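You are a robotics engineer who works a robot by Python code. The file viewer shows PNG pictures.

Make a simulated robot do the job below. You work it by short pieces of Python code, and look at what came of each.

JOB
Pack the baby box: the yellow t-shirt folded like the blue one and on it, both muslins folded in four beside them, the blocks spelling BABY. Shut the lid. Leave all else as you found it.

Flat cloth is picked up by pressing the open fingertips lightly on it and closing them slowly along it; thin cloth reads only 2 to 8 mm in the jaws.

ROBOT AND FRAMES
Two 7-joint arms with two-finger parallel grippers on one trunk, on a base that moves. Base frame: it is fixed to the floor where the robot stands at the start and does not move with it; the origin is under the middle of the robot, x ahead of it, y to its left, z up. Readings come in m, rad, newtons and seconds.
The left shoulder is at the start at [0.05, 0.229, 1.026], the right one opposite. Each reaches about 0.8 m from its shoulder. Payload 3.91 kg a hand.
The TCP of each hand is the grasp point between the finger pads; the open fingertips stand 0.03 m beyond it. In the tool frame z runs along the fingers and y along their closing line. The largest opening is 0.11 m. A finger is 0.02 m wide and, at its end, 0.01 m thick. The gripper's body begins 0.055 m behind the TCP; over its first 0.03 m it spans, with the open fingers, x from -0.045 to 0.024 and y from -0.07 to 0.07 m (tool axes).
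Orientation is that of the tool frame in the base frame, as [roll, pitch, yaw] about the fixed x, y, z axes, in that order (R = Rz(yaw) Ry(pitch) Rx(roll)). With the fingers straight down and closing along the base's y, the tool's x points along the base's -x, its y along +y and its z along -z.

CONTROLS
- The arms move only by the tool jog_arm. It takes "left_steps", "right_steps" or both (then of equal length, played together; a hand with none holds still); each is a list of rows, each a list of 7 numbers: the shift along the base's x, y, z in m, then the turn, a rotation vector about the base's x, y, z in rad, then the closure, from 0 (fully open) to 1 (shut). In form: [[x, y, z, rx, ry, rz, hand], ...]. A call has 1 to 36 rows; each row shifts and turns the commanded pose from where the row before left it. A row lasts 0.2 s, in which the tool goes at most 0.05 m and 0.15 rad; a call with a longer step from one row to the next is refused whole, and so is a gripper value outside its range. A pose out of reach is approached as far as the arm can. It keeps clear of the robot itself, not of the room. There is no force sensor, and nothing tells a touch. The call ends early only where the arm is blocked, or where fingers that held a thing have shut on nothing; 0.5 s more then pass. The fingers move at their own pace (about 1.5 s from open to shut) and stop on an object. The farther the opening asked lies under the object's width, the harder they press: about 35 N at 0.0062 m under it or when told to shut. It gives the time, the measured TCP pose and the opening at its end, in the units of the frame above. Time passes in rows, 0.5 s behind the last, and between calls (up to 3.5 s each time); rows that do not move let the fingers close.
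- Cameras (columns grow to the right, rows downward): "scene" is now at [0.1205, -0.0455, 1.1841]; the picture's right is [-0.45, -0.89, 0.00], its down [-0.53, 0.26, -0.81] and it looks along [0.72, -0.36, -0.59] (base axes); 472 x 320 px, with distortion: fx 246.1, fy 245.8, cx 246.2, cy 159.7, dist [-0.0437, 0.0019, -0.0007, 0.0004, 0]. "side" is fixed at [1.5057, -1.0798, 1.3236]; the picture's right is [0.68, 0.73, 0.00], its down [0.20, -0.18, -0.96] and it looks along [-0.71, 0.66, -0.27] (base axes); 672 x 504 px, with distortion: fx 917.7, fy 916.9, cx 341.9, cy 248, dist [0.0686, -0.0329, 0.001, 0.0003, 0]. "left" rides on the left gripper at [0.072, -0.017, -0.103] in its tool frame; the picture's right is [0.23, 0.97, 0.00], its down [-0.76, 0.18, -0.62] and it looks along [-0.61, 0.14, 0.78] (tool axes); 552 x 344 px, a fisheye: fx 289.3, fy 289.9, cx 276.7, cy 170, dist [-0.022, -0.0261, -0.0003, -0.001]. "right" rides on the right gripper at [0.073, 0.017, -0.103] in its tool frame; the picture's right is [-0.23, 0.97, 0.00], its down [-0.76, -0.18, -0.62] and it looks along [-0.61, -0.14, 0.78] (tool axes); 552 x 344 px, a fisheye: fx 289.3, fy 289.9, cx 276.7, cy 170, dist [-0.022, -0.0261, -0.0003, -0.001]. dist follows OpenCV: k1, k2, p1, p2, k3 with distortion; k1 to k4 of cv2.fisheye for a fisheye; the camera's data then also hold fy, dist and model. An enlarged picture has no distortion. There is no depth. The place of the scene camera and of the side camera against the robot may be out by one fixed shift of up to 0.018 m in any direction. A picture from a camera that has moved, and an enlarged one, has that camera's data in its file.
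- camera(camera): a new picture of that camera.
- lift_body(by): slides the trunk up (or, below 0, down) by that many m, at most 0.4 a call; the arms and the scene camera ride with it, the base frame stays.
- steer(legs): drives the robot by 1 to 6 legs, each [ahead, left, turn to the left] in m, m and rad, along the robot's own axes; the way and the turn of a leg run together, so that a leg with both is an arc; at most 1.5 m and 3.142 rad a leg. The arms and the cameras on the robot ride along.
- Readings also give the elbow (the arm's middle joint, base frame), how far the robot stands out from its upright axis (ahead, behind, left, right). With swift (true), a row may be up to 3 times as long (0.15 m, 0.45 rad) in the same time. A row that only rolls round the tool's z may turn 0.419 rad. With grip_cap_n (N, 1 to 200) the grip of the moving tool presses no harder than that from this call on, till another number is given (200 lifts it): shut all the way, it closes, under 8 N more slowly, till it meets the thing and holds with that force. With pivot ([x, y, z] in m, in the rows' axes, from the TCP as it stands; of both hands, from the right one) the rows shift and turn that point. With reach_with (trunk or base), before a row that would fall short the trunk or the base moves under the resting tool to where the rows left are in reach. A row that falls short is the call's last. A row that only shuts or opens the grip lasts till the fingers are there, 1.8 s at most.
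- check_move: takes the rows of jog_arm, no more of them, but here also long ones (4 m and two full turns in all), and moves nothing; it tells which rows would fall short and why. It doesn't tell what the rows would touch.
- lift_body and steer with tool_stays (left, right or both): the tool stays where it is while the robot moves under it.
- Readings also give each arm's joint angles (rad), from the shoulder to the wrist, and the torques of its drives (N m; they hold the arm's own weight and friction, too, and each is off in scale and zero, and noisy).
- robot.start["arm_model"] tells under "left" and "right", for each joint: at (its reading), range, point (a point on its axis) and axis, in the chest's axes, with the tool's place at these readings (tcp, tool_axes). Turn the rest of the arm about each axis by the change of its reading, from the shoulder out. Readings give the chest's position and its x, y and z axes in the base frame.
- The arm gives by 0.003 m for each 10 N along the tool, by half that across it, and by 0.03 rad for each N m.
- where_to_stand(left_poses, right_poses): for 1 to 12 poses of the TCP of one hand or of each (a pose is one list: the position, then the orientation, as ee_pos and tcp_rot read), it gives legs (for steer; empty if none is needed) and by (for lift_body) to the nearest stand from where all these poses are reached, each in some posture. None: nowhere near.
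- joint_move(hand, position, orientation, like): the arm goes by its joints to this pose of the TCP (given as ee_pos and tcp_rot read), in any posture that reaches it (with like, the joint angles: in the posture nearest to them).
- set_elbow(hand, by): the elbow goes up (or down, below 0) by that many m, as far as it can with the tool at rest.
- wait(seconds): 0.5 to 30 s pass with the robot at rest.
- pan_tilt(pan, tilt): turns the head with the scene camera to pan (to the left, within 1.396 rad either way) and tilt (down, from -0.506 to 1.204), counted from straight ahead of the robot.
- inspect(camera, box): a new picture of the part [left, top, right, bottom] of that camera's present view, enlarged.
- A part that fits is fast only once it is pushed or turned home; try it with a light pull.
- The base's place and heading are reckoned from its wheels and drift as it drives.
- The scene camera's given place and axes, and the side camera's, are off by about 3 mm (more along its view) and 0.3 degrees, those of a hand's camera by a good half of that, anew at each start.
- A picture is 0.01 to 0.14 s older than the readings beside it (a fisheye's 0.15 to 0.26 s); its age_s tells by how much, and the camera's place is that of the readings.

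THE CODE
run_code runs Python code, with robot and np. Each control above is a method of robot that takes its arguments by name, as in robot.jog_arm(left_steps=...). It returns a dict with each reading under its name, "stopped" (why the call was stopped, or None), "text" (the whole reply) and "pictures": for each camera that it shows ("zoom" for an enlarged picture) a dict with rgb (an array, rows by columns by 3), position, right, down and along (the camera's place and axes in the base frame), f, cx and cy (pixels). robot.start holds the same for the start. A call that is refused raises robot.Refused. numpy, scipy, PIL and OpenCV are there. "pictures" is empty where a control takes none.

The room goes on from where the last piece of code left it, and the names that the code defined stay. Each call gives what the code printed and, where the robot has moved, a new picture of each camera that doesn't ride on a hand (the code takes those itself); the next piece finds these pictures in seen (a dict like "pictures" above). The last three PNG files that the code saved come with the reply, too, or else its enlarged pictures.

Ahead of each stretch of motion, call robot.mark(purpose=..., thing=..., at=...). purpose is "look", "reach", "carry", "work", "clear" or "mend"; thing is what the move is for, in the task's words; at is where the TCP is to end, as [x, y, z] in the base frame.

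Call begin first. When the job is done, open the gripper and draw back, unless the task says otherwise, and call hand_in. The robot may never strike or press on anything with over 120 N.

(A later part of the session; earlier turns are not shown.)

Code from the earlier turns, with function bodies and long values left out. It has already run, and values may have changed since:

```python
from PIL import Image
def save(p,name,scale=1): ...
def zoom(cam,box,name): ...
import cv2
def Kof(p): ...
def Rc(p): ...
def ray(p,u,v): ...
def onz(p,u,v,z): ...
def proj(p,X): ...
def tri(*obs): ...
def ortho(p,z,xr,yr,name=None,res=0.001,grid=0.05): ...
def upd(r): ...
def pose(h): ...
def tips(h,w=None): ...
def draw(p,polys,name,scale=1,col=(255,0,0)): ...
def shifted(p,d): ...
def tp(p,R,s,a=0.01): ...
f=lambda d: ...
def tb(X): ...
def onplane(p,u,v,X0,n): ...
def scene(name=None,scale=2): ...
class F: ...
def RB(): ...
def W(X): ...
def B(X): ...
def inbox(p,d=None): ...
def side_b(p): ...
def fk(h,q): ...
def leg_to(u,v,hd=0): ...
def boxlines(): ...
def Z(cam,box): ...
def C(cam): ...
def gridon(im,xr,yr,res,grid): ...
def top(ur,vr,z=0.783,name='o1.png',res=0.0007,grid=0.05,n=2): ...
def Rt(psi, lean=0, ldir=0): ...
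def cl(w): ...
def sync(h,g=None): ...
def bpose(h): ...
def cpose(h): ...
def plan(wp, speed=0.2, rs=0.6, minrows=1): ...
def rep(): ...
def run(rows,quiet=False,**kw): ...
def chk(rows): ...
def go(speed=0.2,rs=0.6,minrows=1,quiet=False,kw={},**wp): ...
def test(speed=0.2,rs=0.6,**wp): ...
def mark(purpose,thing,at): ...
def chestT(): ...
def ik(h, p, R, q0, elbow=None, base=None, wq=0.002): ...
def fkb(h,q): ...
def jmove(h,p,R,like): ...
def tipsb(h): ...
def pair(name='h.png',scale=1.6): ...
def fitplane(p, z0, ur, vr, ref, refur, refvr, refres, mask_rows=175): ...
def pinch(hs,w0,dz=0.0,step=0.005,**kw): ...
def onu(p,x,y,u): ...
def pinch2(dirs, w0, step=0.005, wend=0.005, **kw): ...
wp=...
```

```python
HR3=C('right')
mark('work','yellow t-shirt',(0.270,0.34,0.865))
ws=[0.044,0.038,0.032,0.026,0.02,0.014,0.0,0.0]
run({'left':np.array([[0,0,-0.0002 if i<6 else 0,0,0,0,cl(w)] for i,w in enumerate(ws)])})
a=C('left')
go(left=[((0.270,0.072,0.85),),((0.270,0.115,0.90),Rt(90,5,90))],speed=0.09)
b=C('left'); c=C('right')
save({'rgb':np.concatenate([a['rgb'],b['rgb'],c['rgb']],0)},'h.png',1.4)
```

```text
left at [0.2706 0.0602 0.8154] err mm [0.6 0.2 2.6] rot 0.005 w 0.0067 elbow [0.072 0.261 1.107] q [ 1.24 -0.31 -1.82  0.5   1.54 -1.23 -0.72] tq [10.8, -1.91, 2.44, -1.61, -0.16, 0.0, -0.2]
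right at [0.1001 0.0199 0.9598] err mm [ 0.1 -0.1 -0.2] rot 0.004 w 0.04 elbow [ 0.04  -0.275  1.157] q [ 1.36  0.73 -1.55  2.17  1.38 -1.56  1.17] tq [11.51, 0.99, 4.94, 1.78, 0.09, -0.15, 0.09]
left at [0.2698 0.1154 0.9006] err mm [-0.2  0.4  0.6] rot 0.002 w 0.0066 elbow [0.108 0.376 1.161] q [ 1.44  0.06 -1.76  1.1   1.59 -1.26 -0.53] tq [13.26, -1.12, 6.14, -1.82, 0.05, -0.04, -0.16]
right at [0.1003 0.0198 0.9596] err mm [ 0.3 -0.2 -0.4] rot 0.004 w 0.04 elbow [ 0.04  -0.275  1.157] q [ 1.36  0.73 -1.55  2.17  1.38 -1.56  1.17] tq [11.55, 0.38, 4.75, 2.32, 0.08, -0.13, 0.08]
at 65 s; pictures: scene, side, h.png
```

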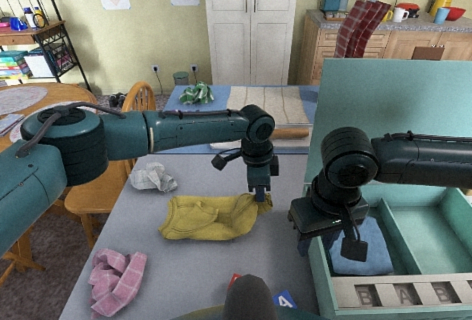

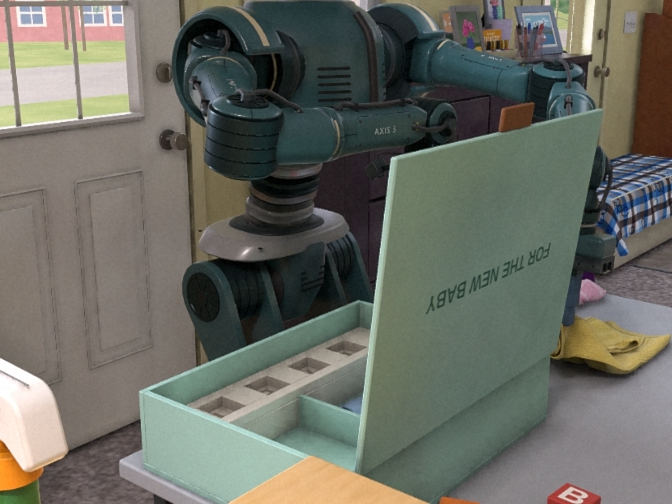

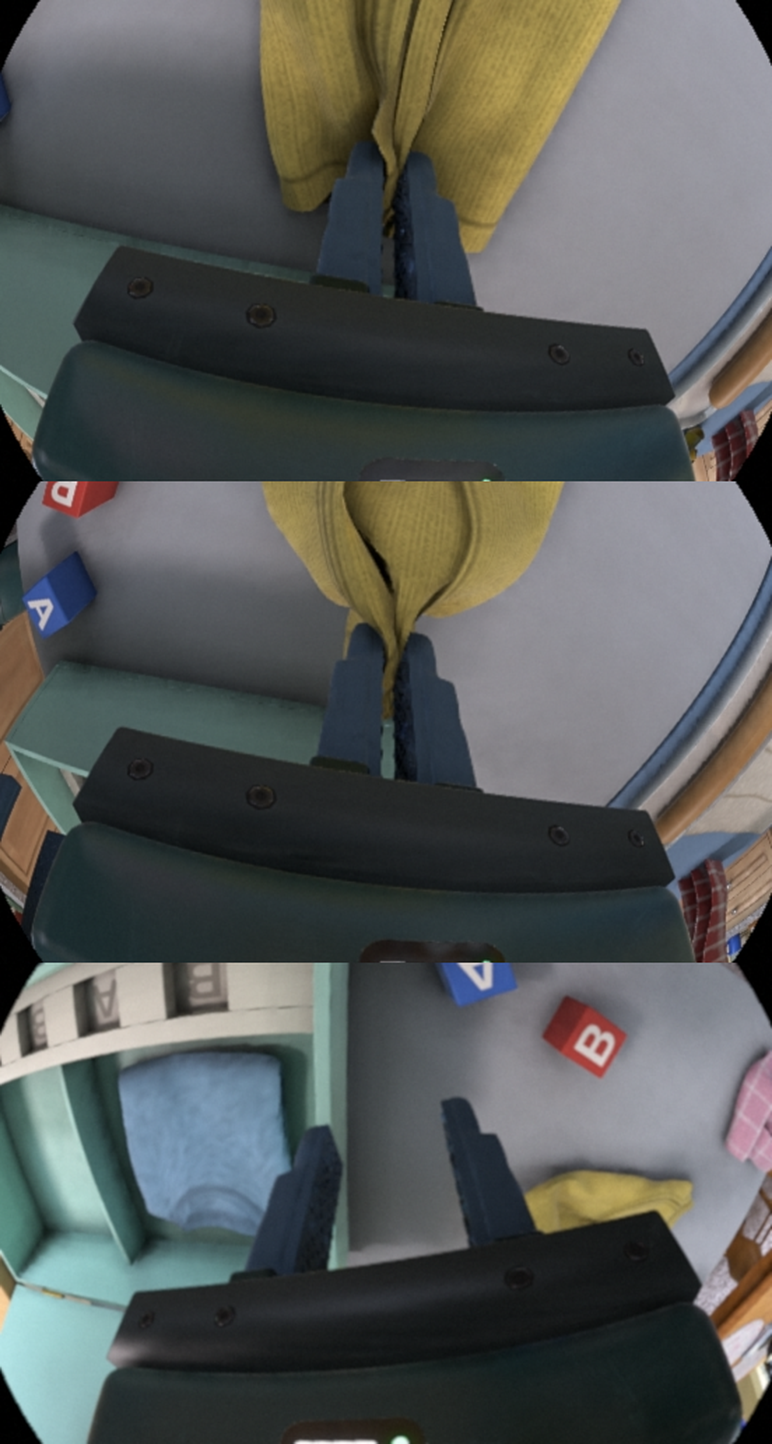

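```python
go(left=[((0.271,0.17,0.935),Rt(90,14,90)),((0.271,0.23,0.94),Rt(90,24,90)),((0.272,0.295,0.91),Rt(90,34,90)),((0.272,0.34,0.868),Rt(90,40,90))],speed=0.1)
pair(); top((0.15,0.40),(0.0,0.45),z=0.793,res=0.0005,grid=0.02);save(Z('side',[520,260,672,430]),'z1.png')
```

```text
left at [0.2718 0.3409 0.8684] err mm [-0.2  0.9  0.4] rot 0.003 w 0.0066 elbow [0.011 0.581 1.104] q [ 1.1   0.78 -1.44  1.26  2.04 -1.04 -1.38] tq [11.23, 1.7, 6.8, 0.05, 0.52, 0.1, -0.18]
right at [0.1002 0.0198 0.9596] err mm [ 0.2 -0.2 -0.4] rot 0.004 w 0.04 elbow [ 0.04  -0.275  1.157] q [ 1.36  0.73 -1.55  2.17  1.38 -1.56  1.17] tq [11.71, 0.67, 4.63, 1.71, 0.07, -0.09, 0.07]
at 69 s; pictures: scene, side, h.png, o1.png, z1.png
```

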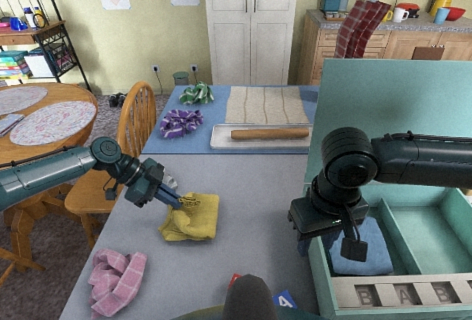

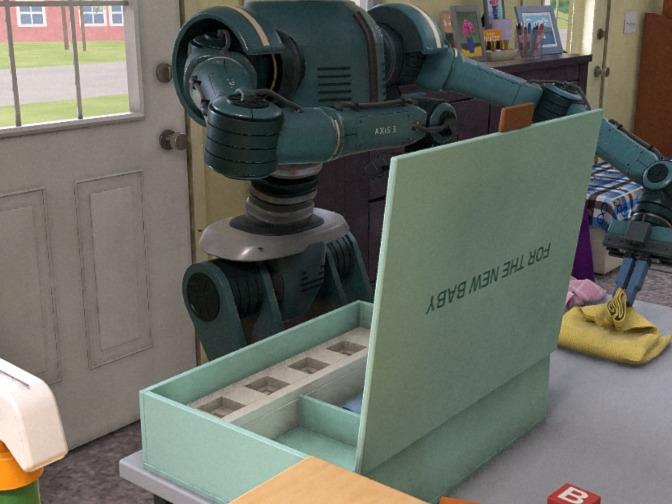

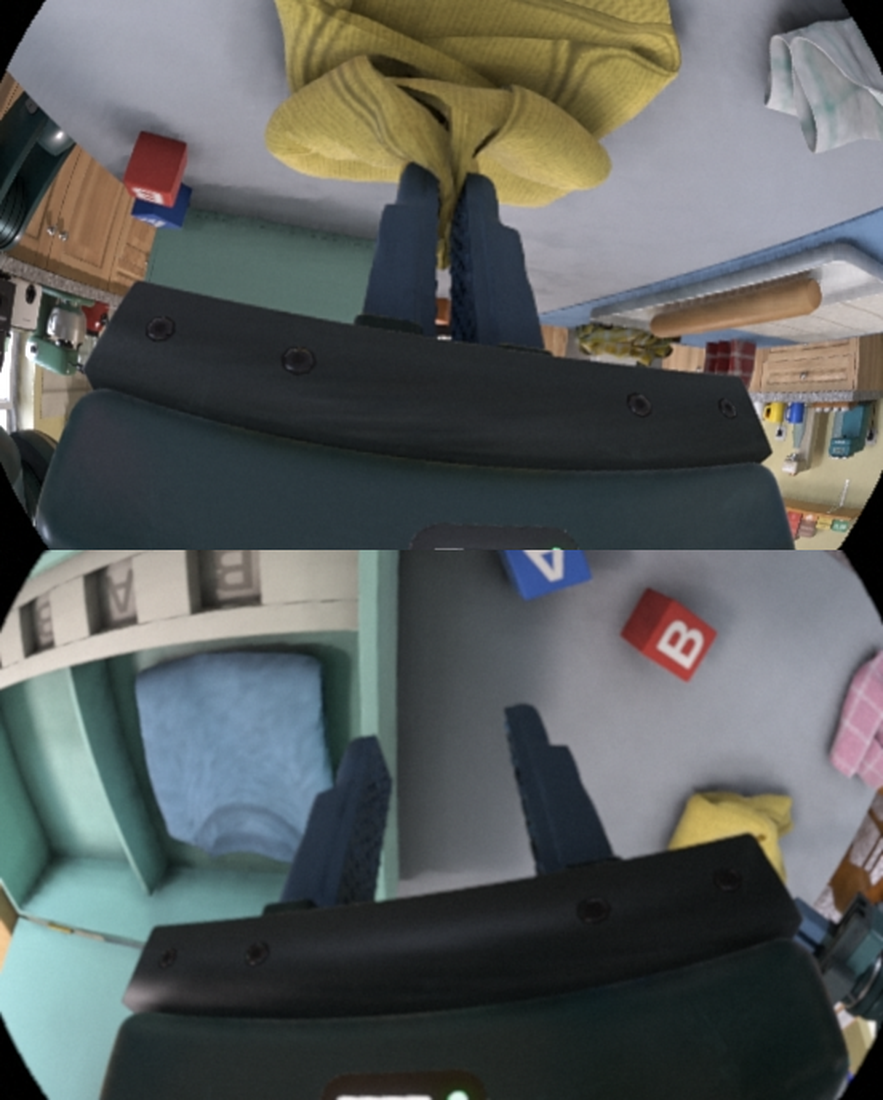

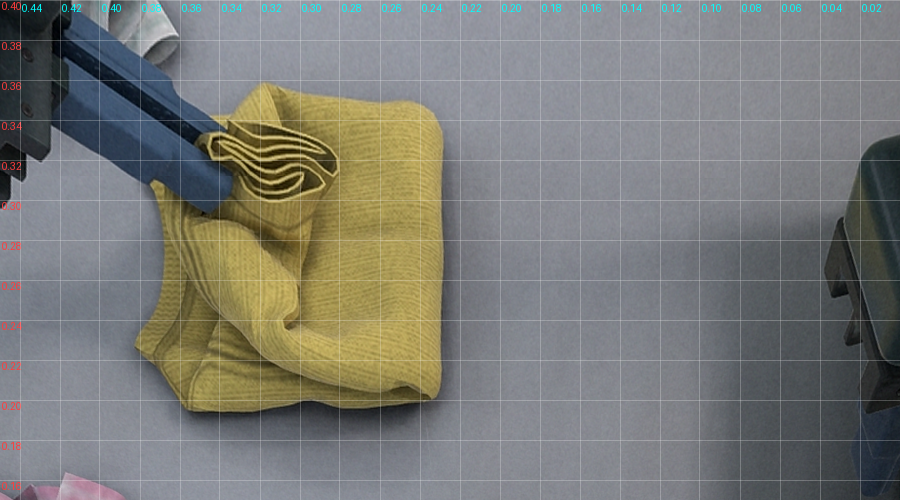

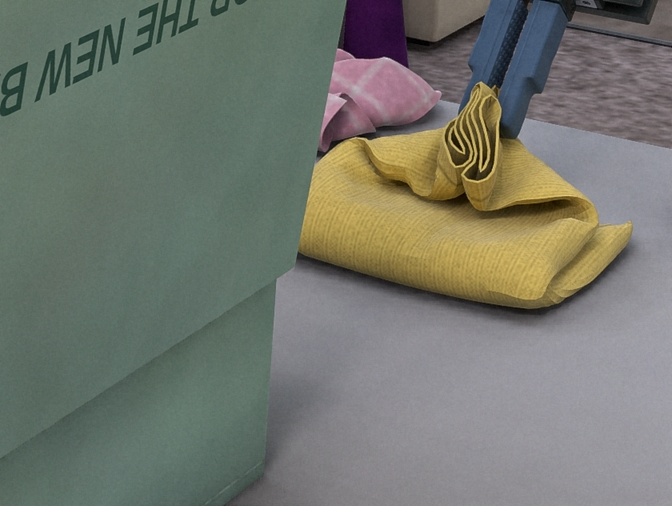

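```python
mark('clear','yellow t-shirt',(0.22,0.46,0.98))
run({'left':np.array([list(RB()@np.array([0,0.004,-0.001]))+[0,0,0,cl(w)] for w in(0.02,0.035,0.05,0.06)])},quiet=True)
mark('reach','yellow t-shirt',(0.25,0.22,0.93))
wp=dict(left=[((0.272,0.39,0.90),None,None),((0.22,0.45,0.99),Rt(100,15,90),cl(0.04))],right=[((0.13,0.06,0.96),Rt(190),None),((0.235,0.19,0.94),Rt(180),cl(0.04))])
if 'every row' in test(**wp):
    go(speed=[0.12,0.18],**wp); pair(); save(Z('scene',[140,170,260,260]),'z2.png',2);save(Z('side',[520,260,672,430]),'z1.png')
```

```text
6 rows: every row is in reach
left at [0.2199 0.4512 0.9901] err mm [-0.1  1.2  0.1] rot 0.003 w 0.0396 elbow [-0.044  0.644  1.189] q [ 1.46  1.1  -1.52  1.67  1.74 -1.39 -0.86] tq [8.69, 0.34, 7.56, -1.09, 0.19, 0.06, -0.24]
right at [0.2353 0.1907 0.9401] err mm [0.3 0.7 0.1] rot 0.006 w 0.04 elbow [ 0.107 -0.079  1.147] q [ 1.38  0.06 -1.54  1.25  1.38 -1.53  1.19] tq [15.79, 0.04, 5.06, 1.97, -0.03, -0.01, 0.13]
at 72 s; pictures: scene, side, h.png, z2.png, z1.png
```

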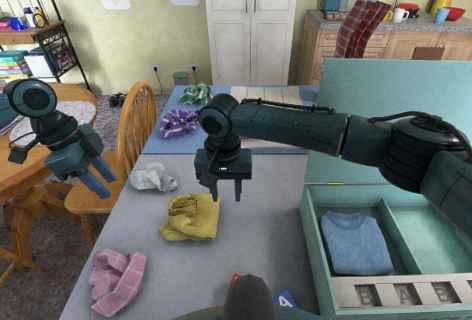

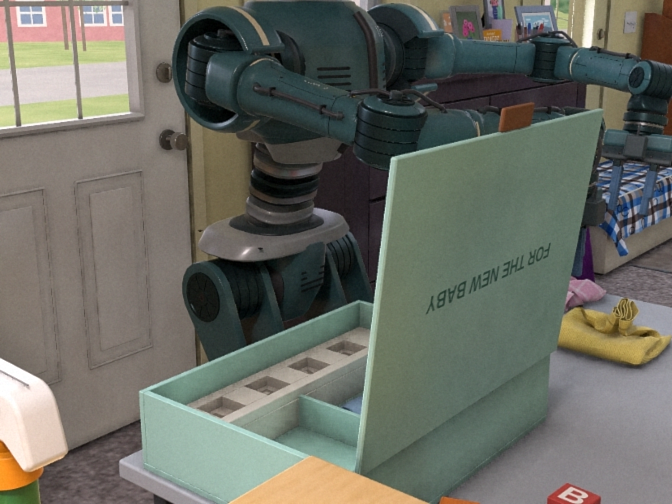

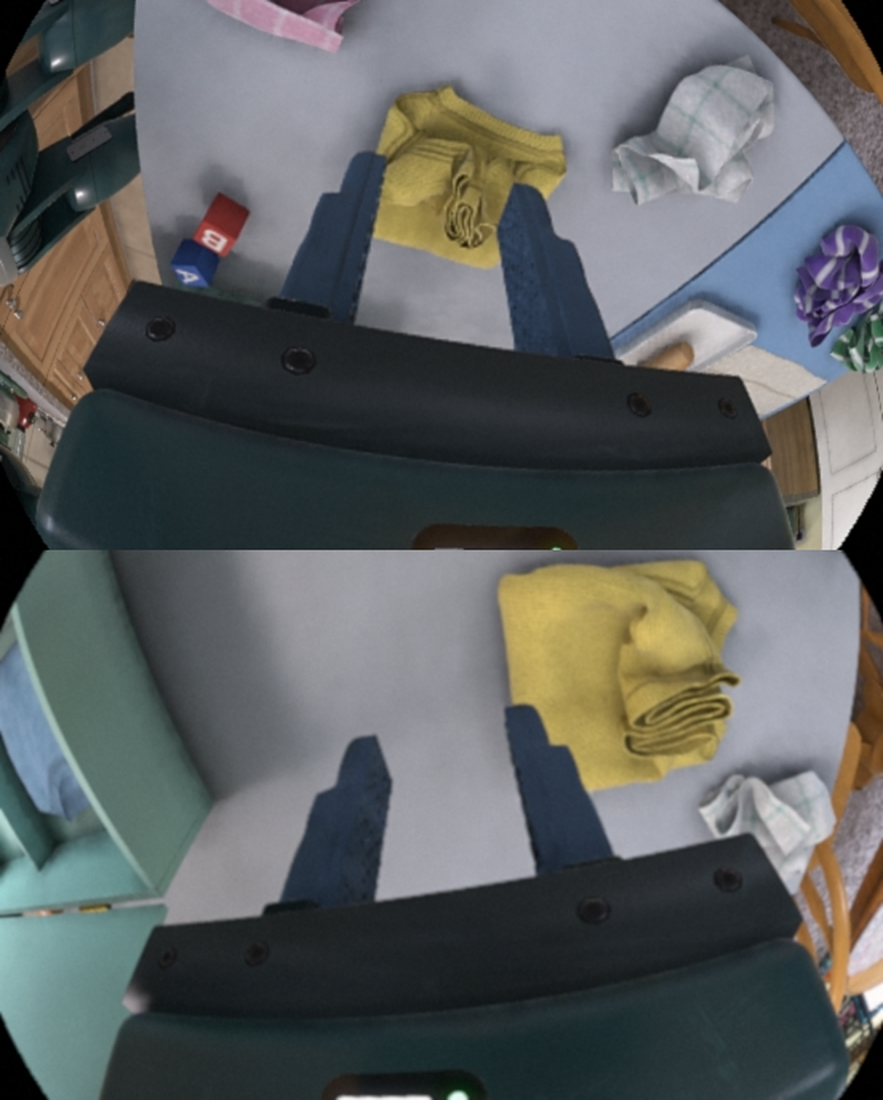

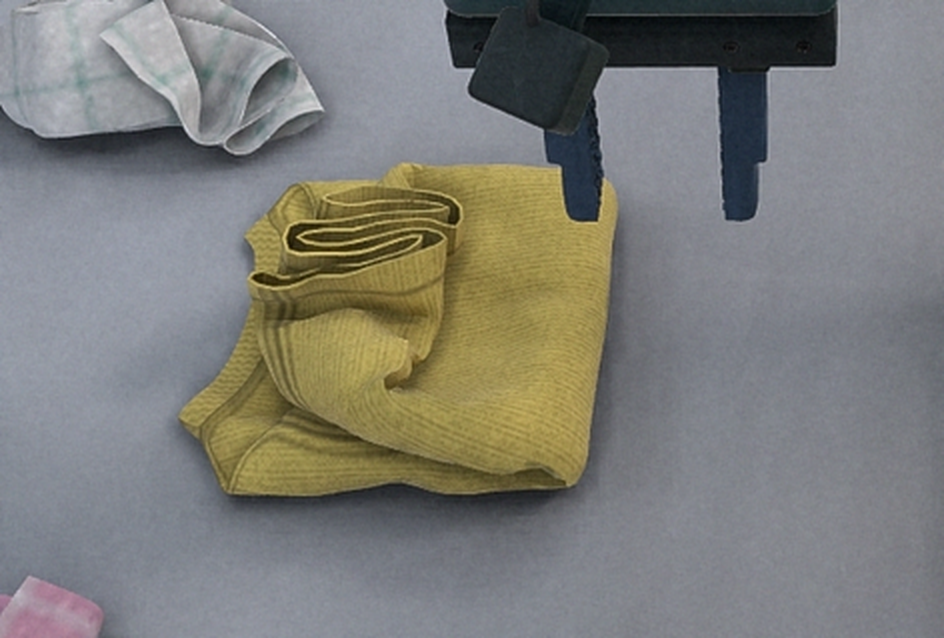

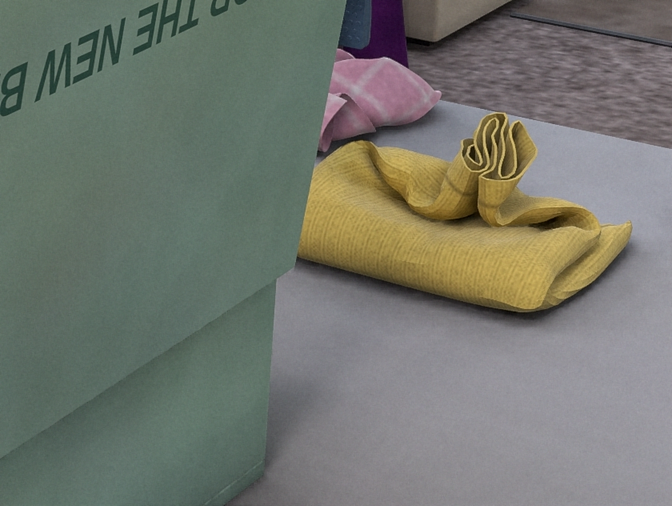

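```python
sa=Z('scene',[160,180,230,250]); sb=Z('side',[560,285,672,375]); hr=Z('right',[290,0,480,160]); hl=Z('left',[220,40,370,180])
print(sa['rgb'].shape,sb['rgb'].shape,hr['rgb'].shape,hl['rgb'].shape)
def ticks(p,name,scale=2,step=50):
    im=Image.fromarray(np.asarray(p['rgb']).astype(np.uint8)); im=im.resize((int(im.width*scale),int(im.height*scale)),Image.LANCZOS); im.save(name)
ticks(sa,'z1.png',2);ticks(sb,'z2.png',1.5);ticks(hr,'z3.png',2)
def sweep(ps,ur,vr,zs,res=0.001,win=7):
    # plane-sweep height map from several views
    cost=[]
    for z in zs:
        ims=[cv2.cvtColor(ortho(p,z,ur,vr,None,res,0),cv2.COLOR_RGB2GRAY).astype(np.float32) for p in ps]
        ns=[]
        for g in ims:
            m=cv2.GaussianBlur(g,(0,0),win/2); s=np.sqrt(cv2.GaussianBlur((g-m)**2,(0,0),win/2))+2; ns.append((g-m)/s)
        c=sum(cv2.GaussianBlur(ns[i]*ns[j],(0,0),win/2) for i in range(len(ps)) for j in range(i))
        cost.append(c)
    cost=np.array(cost); return np.array(zs)[cost.argmax(0)],cost.max(0)
```

```text
(319, 472, 3) (506, 672, 3) (552, 552, 3) (552, 552, 3)
at 72 s; pictures: z1.png, z2.png, z3.png
```

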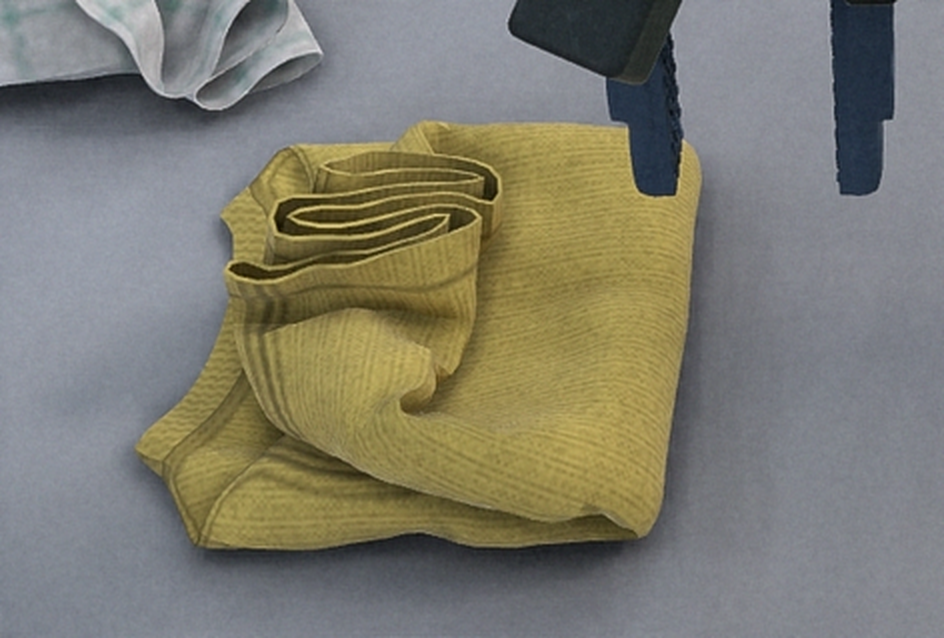

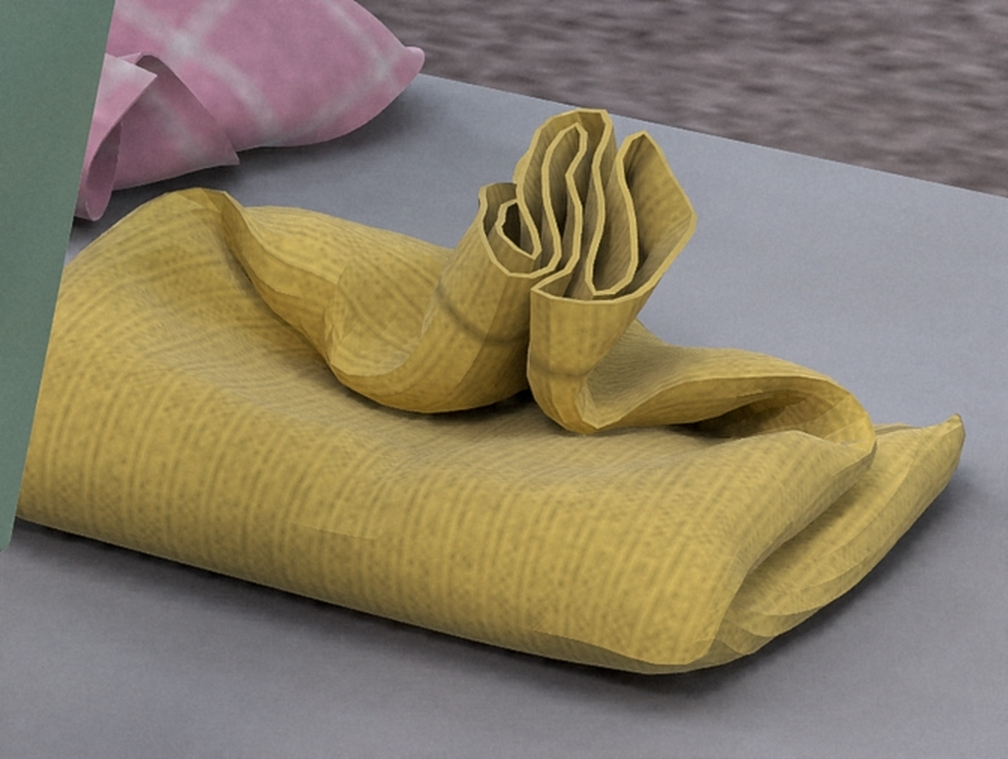

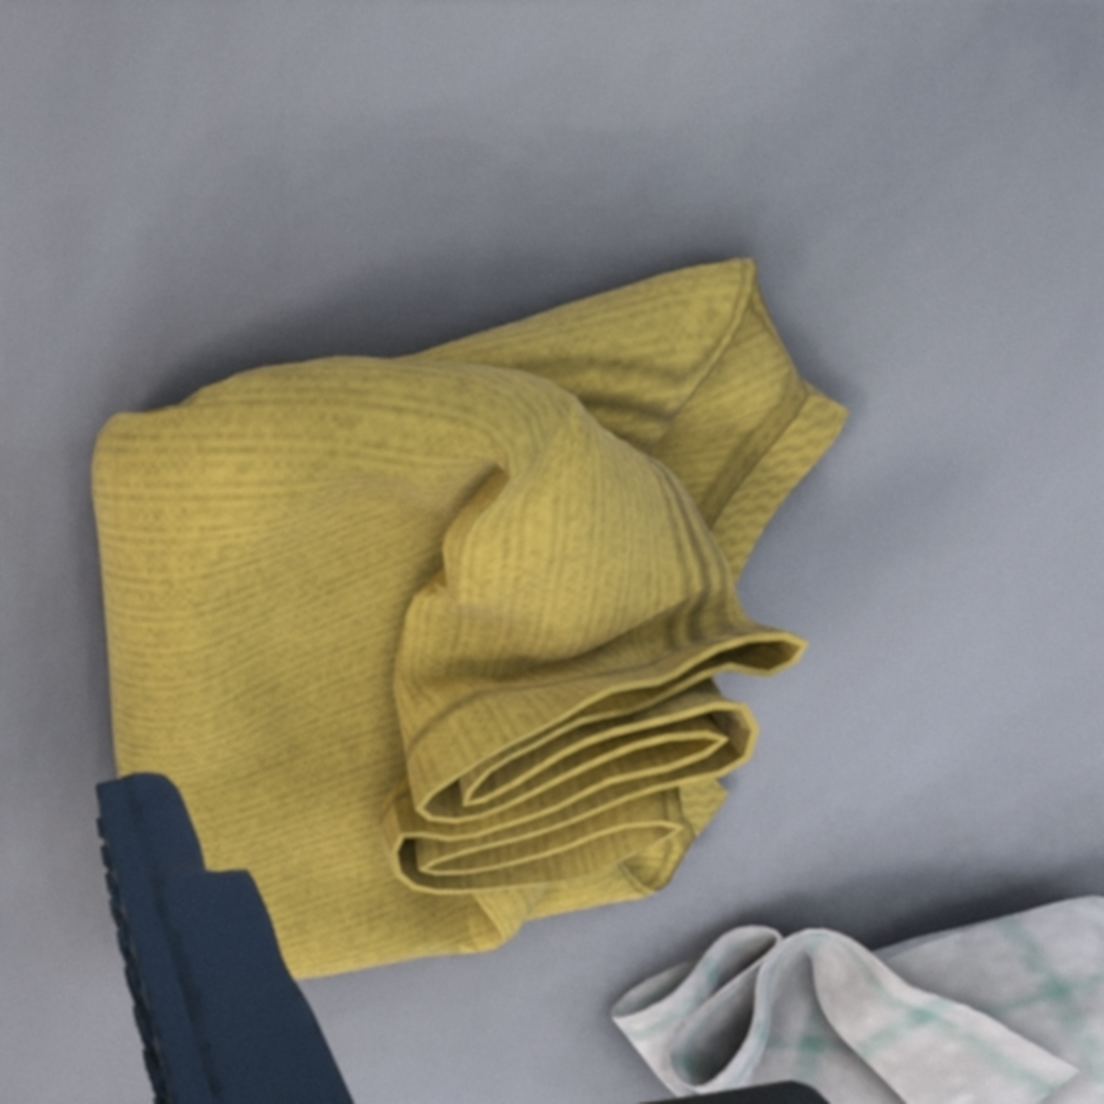

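```python
print('near lobe',tri((sa,478/2,218/2),(hr,418/2,812/2),(sb,518/1.5,276/1.5)))
print('far lobe',tri((sa,500/2,182/2),(hr,397/2,862/2),(sb,590/1.5,300/1.5)))
print('centre ridge',tri((sa,272/2,215/2),(hr,757/2,735/2),(sb,590/1.5,112/1.5)))
print('near base',tri((sa,440/2,385/2),(hr,422/2,600/2),(sb,380/1.5,402/1.5)))
print('near wing',tri((sa,400/2,403/2),(hr,505/2,468/2),(sb,222/1.5,195/1.5)))
print('collar tip',tri((sa,135/2,450/2),(hr,850/2,410/2)),'far shoulder',tri((sa,290/2,146/2),(hr,660/2,892/2),(sb,958/1.5,415/1.5)))
print('fold corner near',tri((sa,640/2,538/2),(hr,112/2,416/2)))
ortho(sa,0.80,(0.18,0.38),(0.2,0.42),'o1.png',res=0.0003,grid=0.02);
```

```text
near lobe (array([0.2809, 0.2831, 0.8363]), [0.004, 0.0035, 0.0028])
far lobe (array([0.2948, 0.2795, 0.8352]), [0.0033, 0.0031, 0.0041])
centre ridge (array([0.2708, 0.3392, 0.8504]), [0.0039, 0.0034, 0.0029])
near base (array([0.2502, 0.2952, 0.7997]), [0.0053, 0.0038, 0.0049])
near wing (array([0.218 , 0.2955, 0.8347]), [0.0034, 0.0029, 0.0028])
collar tip (array([0.2426, 0.3928, 0.7685]), [0.0008, 0.0008]) far shoulder (array([0.3388, 0.3578, 0.8007]), [0.0043, 0.004, 0.0025])
fold corner near (array([0.2039, 0.233 , 0.7833]), [0.001, 0.001])
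at 72 s; pictures: o1.png
```

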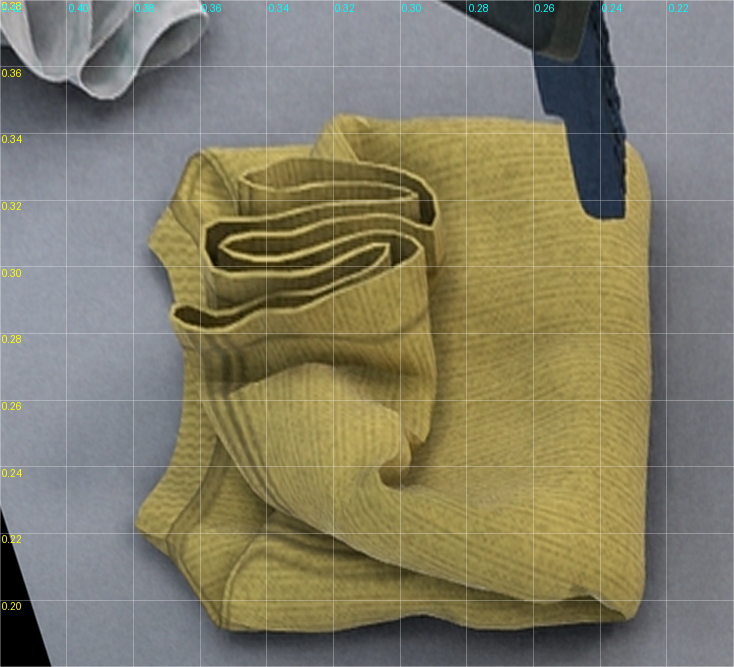

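```python
def tipat(p,R): return np.array(p,float)-0.03*R[:,2]
mark('mend','yellow t-shirt',(0.275,0.30,0.833))
Ra=Rt(90,12,270)
wp=dict(right=[((0.19,0.10,0.95),Rt(185)),((0.15,0.05,0.96),Rt(190)),(None,),(None,)],
        left=[((0.25,0.36,0.94),Rt(95),cl(0.02)),((0.275,0.265,0.90),Ra,1.0),(tipat((0.277,0.255,0.83),Ra),),(tipat((0.277,0.258,0.807),Ra),)])
if 'every row' in test(**wp):
    go(speed=[0.2,0.18,0.1,0.06],**wp,quiet=True)
    go(left=[(tipat((0.277,0.28,0.804),Ra),),(tipat((0.277,0.305,0.804),Ra),)],speed=0.04)
    save(C('left'),'h.png',2); save(Z('scene',[140,170,260,260]),'z2.png',2);save(Z('side',[540,270,672,390]),'z1.png')
```

```text
8 rows: every row is in reach
left at [0.2768 0.2997 0.8333] err mm [-0.2  0.9 -0. ] rot 0.005 w 0.0 elbow [0.088 0.466 1.129] q [ 1.32  0.36 -1.79  1.21  1.32 -1.37 -0.64] tq [13.21, -0.96, 6.44, -0.93, -0.19, -0.13, -0.22]
right at [0.1503 0.0501 0.9599] err mm [ 0.3  0.1 -0.1] rot 0.003 w 0.04 elbow [ 0.065 -0.239  1.155] q [ 1.38  0.59 -1.53  1.94  1.4  -1.56  1.18] tq [13.08, 0.67, 5.17, 1.67, 0.04, -0.11, 0.13]
at 76 s; pictures: scene, side, h.png, z2.png, z1.png
```

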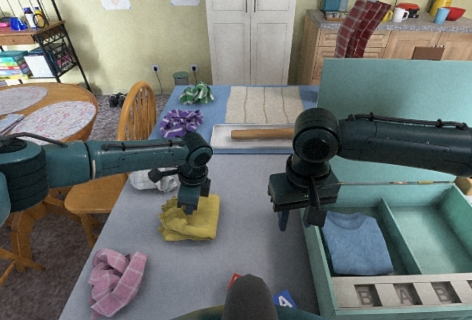

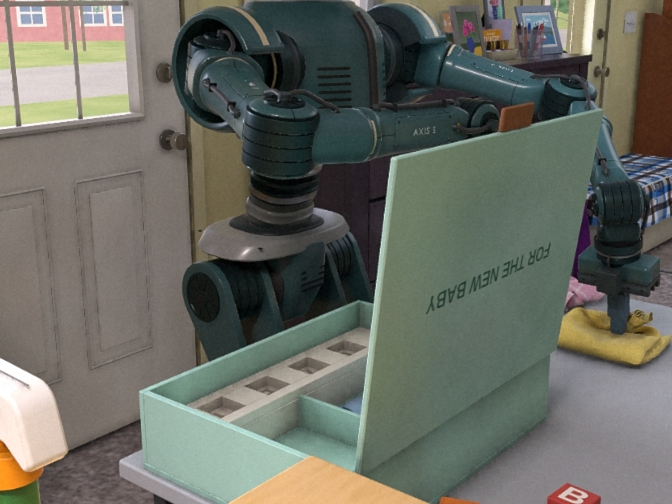

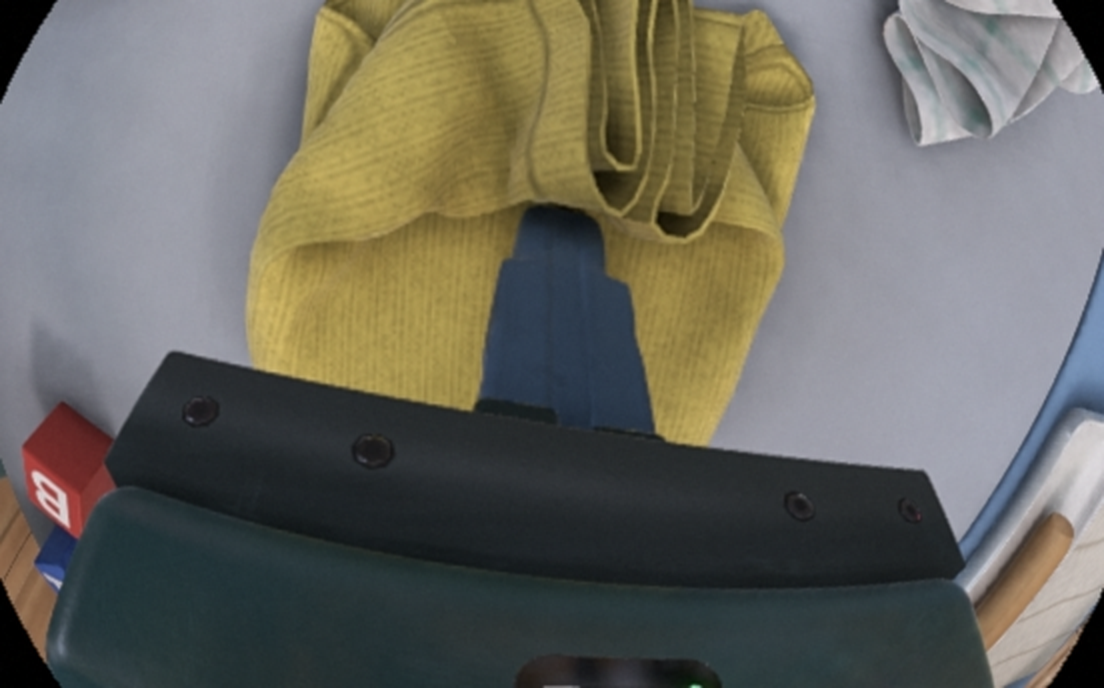

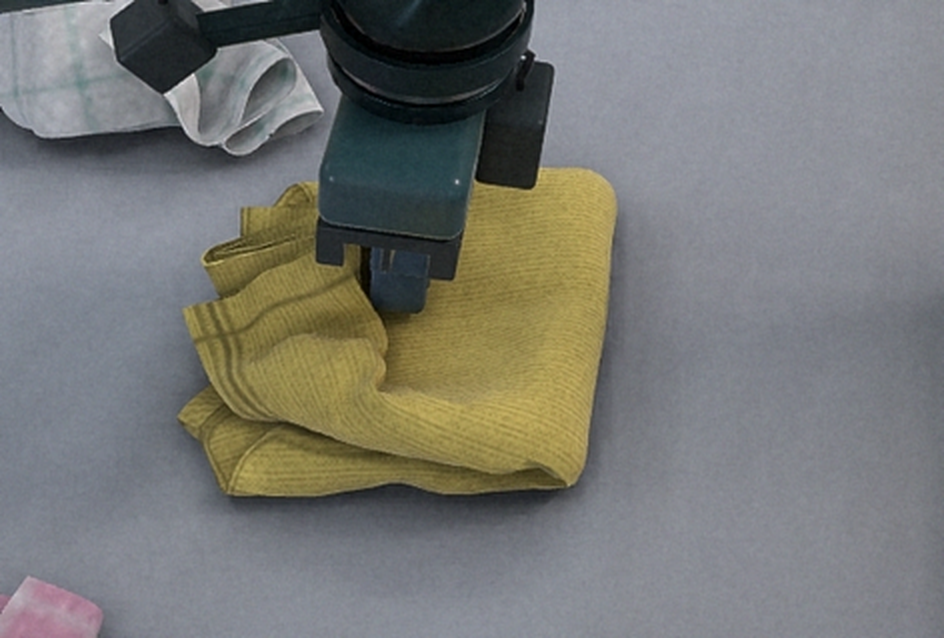

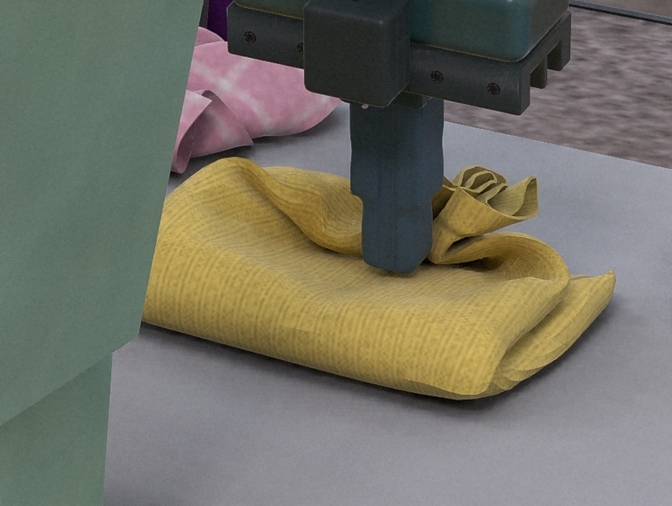

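```python
go(left=[(tipat((0.284,0.322,0.804),Ra),None,cl(0.008)),(tipat((0.281,0.338,0.804),Ra),None,cl(0.05)),(tipat((0.277,0.35,0.804),Ra),None,cl(0.085))],speed=[0.035,0.02,0.018])
save(C('left'),'h.png',2); save(Z('scene',[140,170,260,260]),'z2.png',2);save(Z('side',[540,270,672,390]),'z1.png')
```

```text
left at [0.2771 0.3446 0.8333] err mm [ 0.1  0.9 -0. ] rot 0.003 w 0.0853 elbow [0.078 0.498 1.135] q [ 1.34  0.47 -1.82  1.26  1.33 -1.34 -0.69] tq [13.18, 0.44, 5.49, -0.94, -0.24, -0.17, -0.14]
right at [0.1503 0.05   0.9598] err mm [ 0.3  0.  -0.2] rot 0.003 w 0.04 elbow [ 0.065 -0.239  1.155] q [ 1.38  0.59 -1.53  1.94  1.4  -1.56  1.18] tq [13.19, 0.66, 5.58, 2.02, 0.03, -0.08, 0.11]
at 79 s; pictures: scene, side, h.png, z2.png, z1.png
```

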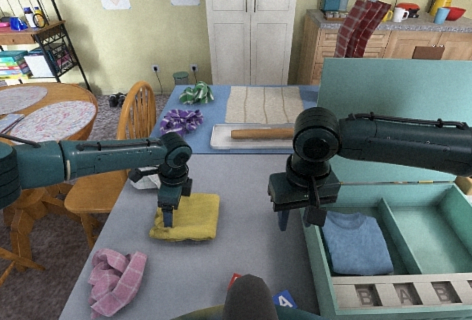

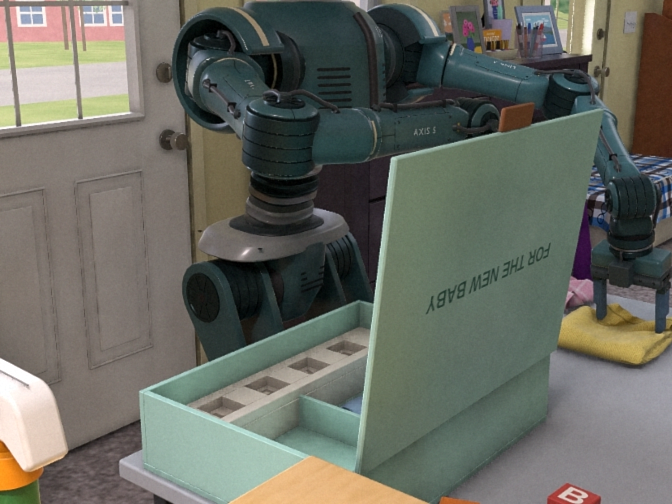

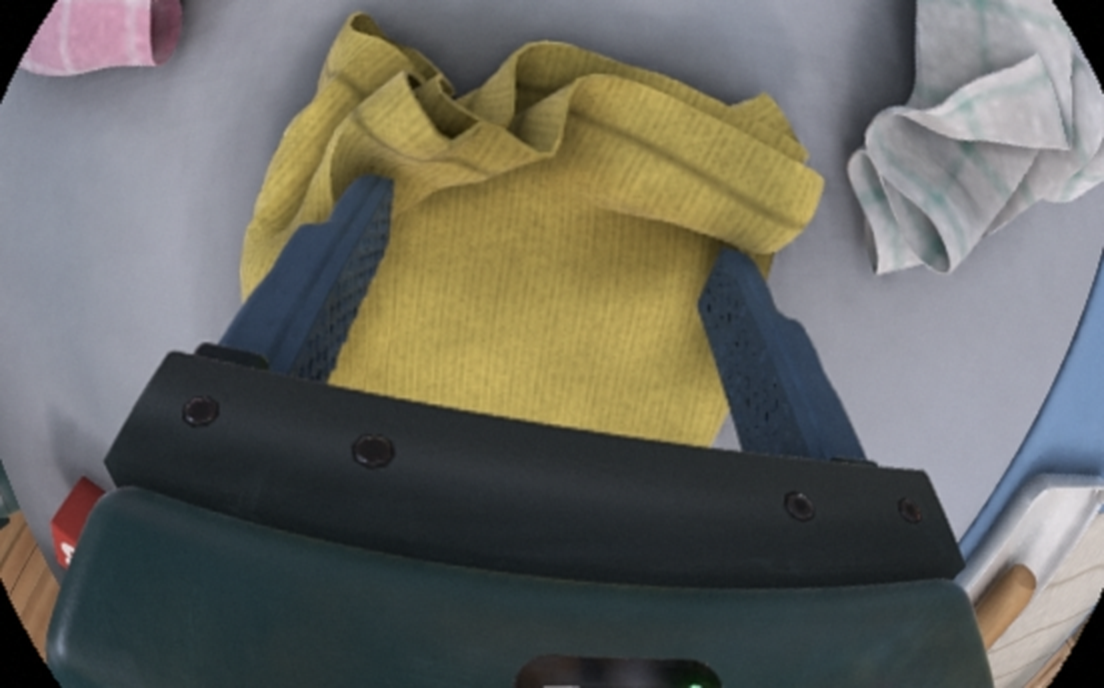

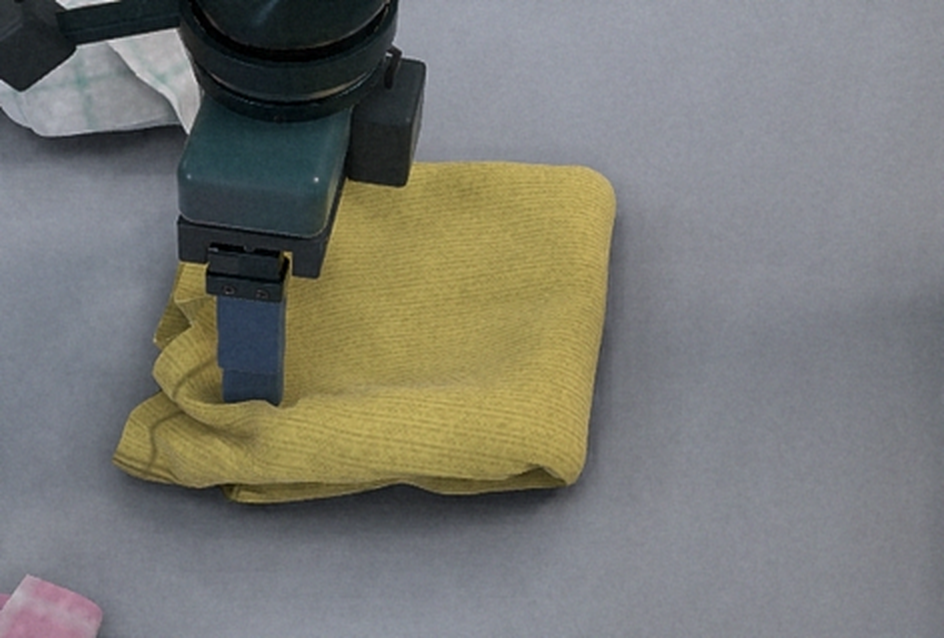

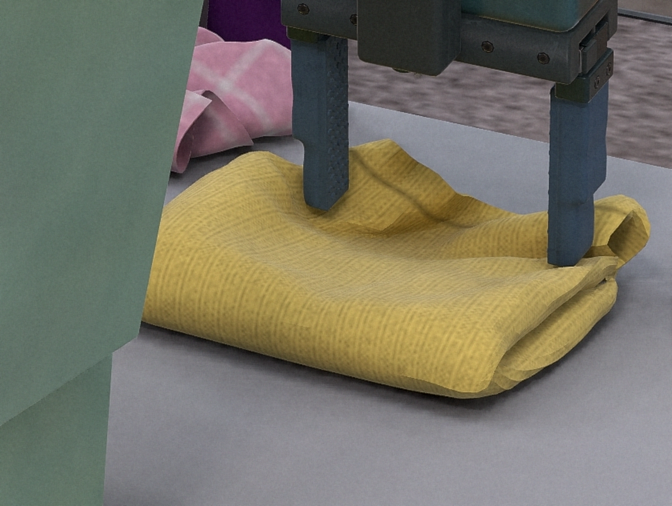

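```python
go(left=[(tipat((0.270,0.368,0.801),Ra),None,cl(0.10)),(tipat((0.268,0.39,0.797),Ra),None,cl(0.11)),(tipat((0.268,0.415,0.795),Ra),)],speed=0.03,quiet=True)
go(left=[((0.262,0.425,0.87),),((0.24,0.43,0.96),Rt(95,5,90))],speed=0.15)
save(C('left'),'h.png',2); save(Z('scene',[135,170,255,260]),'z2.png',2);save(Z('side',[540,270,672,390]),'z1.png')
```

```text
left at [0.2396 0.4309 0.9607] err mm [-0.4  0.9  0.7] rot 0.003 w 0.11 elbow [-0.004  0.617  1.194] q [ 1.52  0.95 -1.68  1.63  1.6  -1.38 -0.82] tq [9.81, 0.43, 6.69, -1.73, 0.08, 0.0, -0.22]
right at [0.1504 0.0498 0.9598] err mm [ 0.4 -0.2 -0.2] rot 0.003 w 0.04 elbow [ 0.065 -0.239  1.155] q [ 1.38  0.59 -1.53  1.94  1.4  -1.56  1.18] tq [13.92, 0.5, 5.37, 1.87, 0.05, -0.09, 0.09]
at 83 s; pictures: scene, side, h.png, z2.png, z1.png
```

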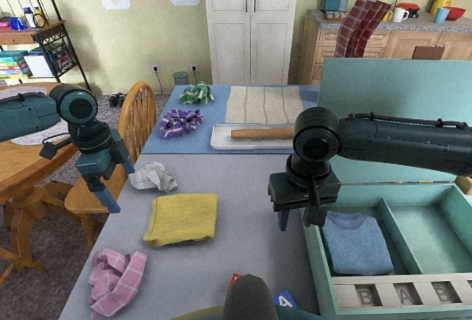

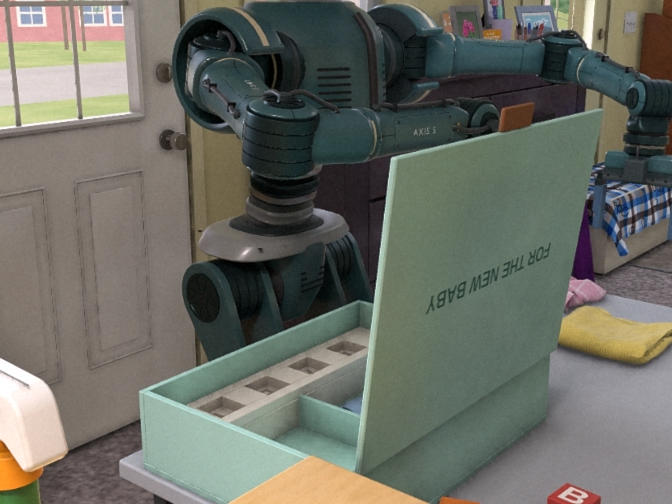

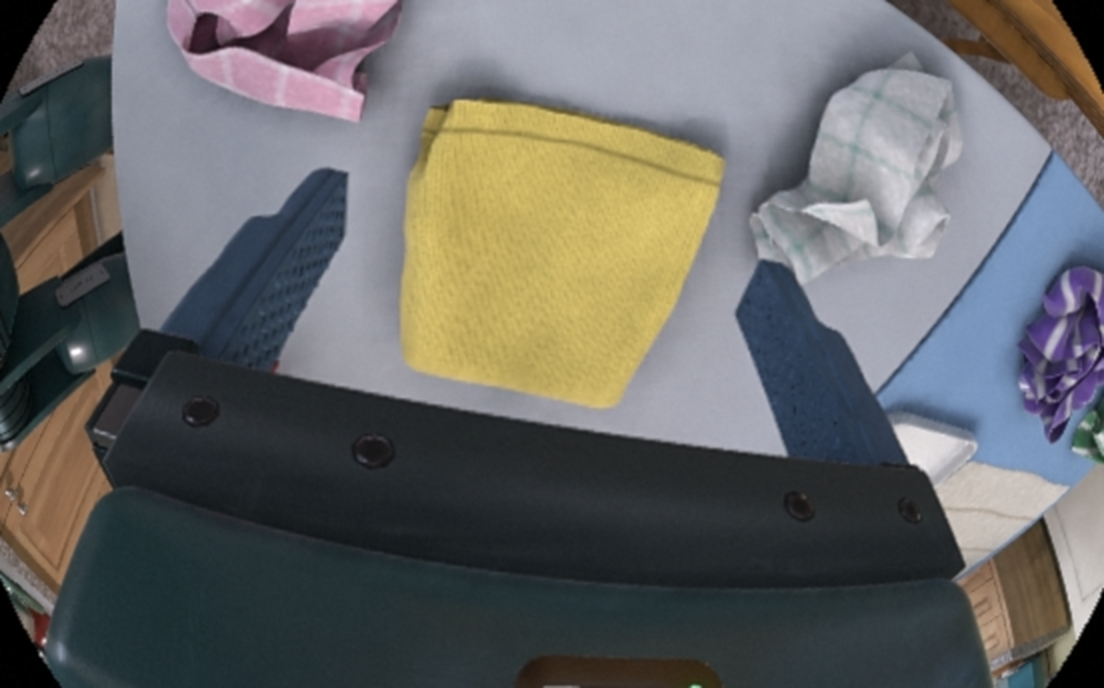

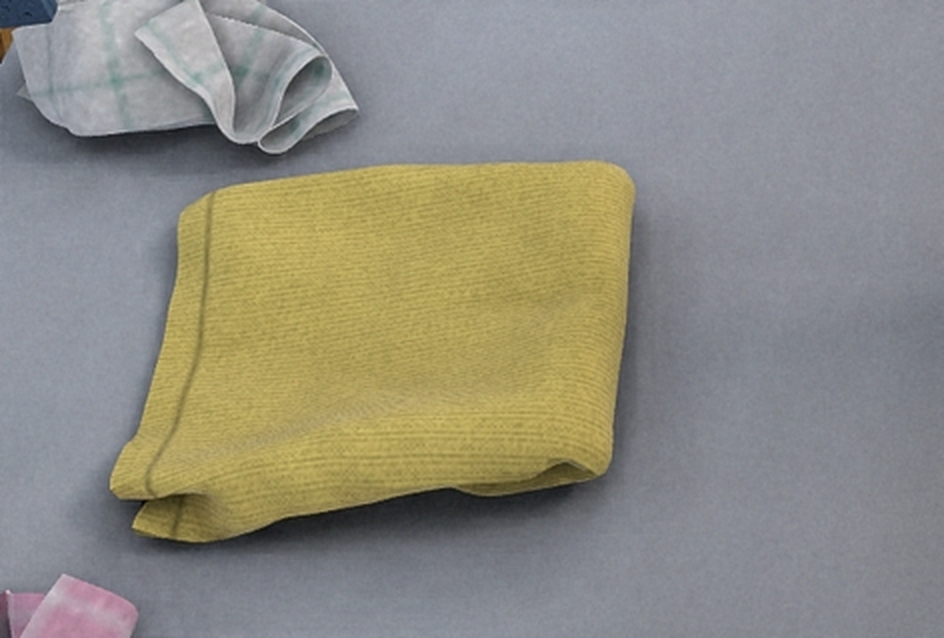

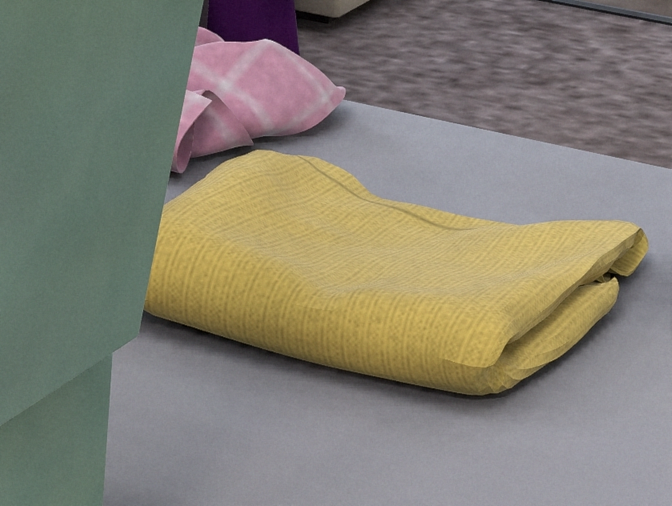

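```python
save(Z('scene',[135,215,190,255]),'z2.png',2); save(Z('left',[170,30,290,150]),'h.png',1.6)
top((0.14,0.40),(0.18,0.46),z=0.798,res=0.0004,grid=0.02,n=1)
save(C('right'),'z1.png',2)
```

```text
at 83 s; pictures: h.png, o1.png, z1.png
```

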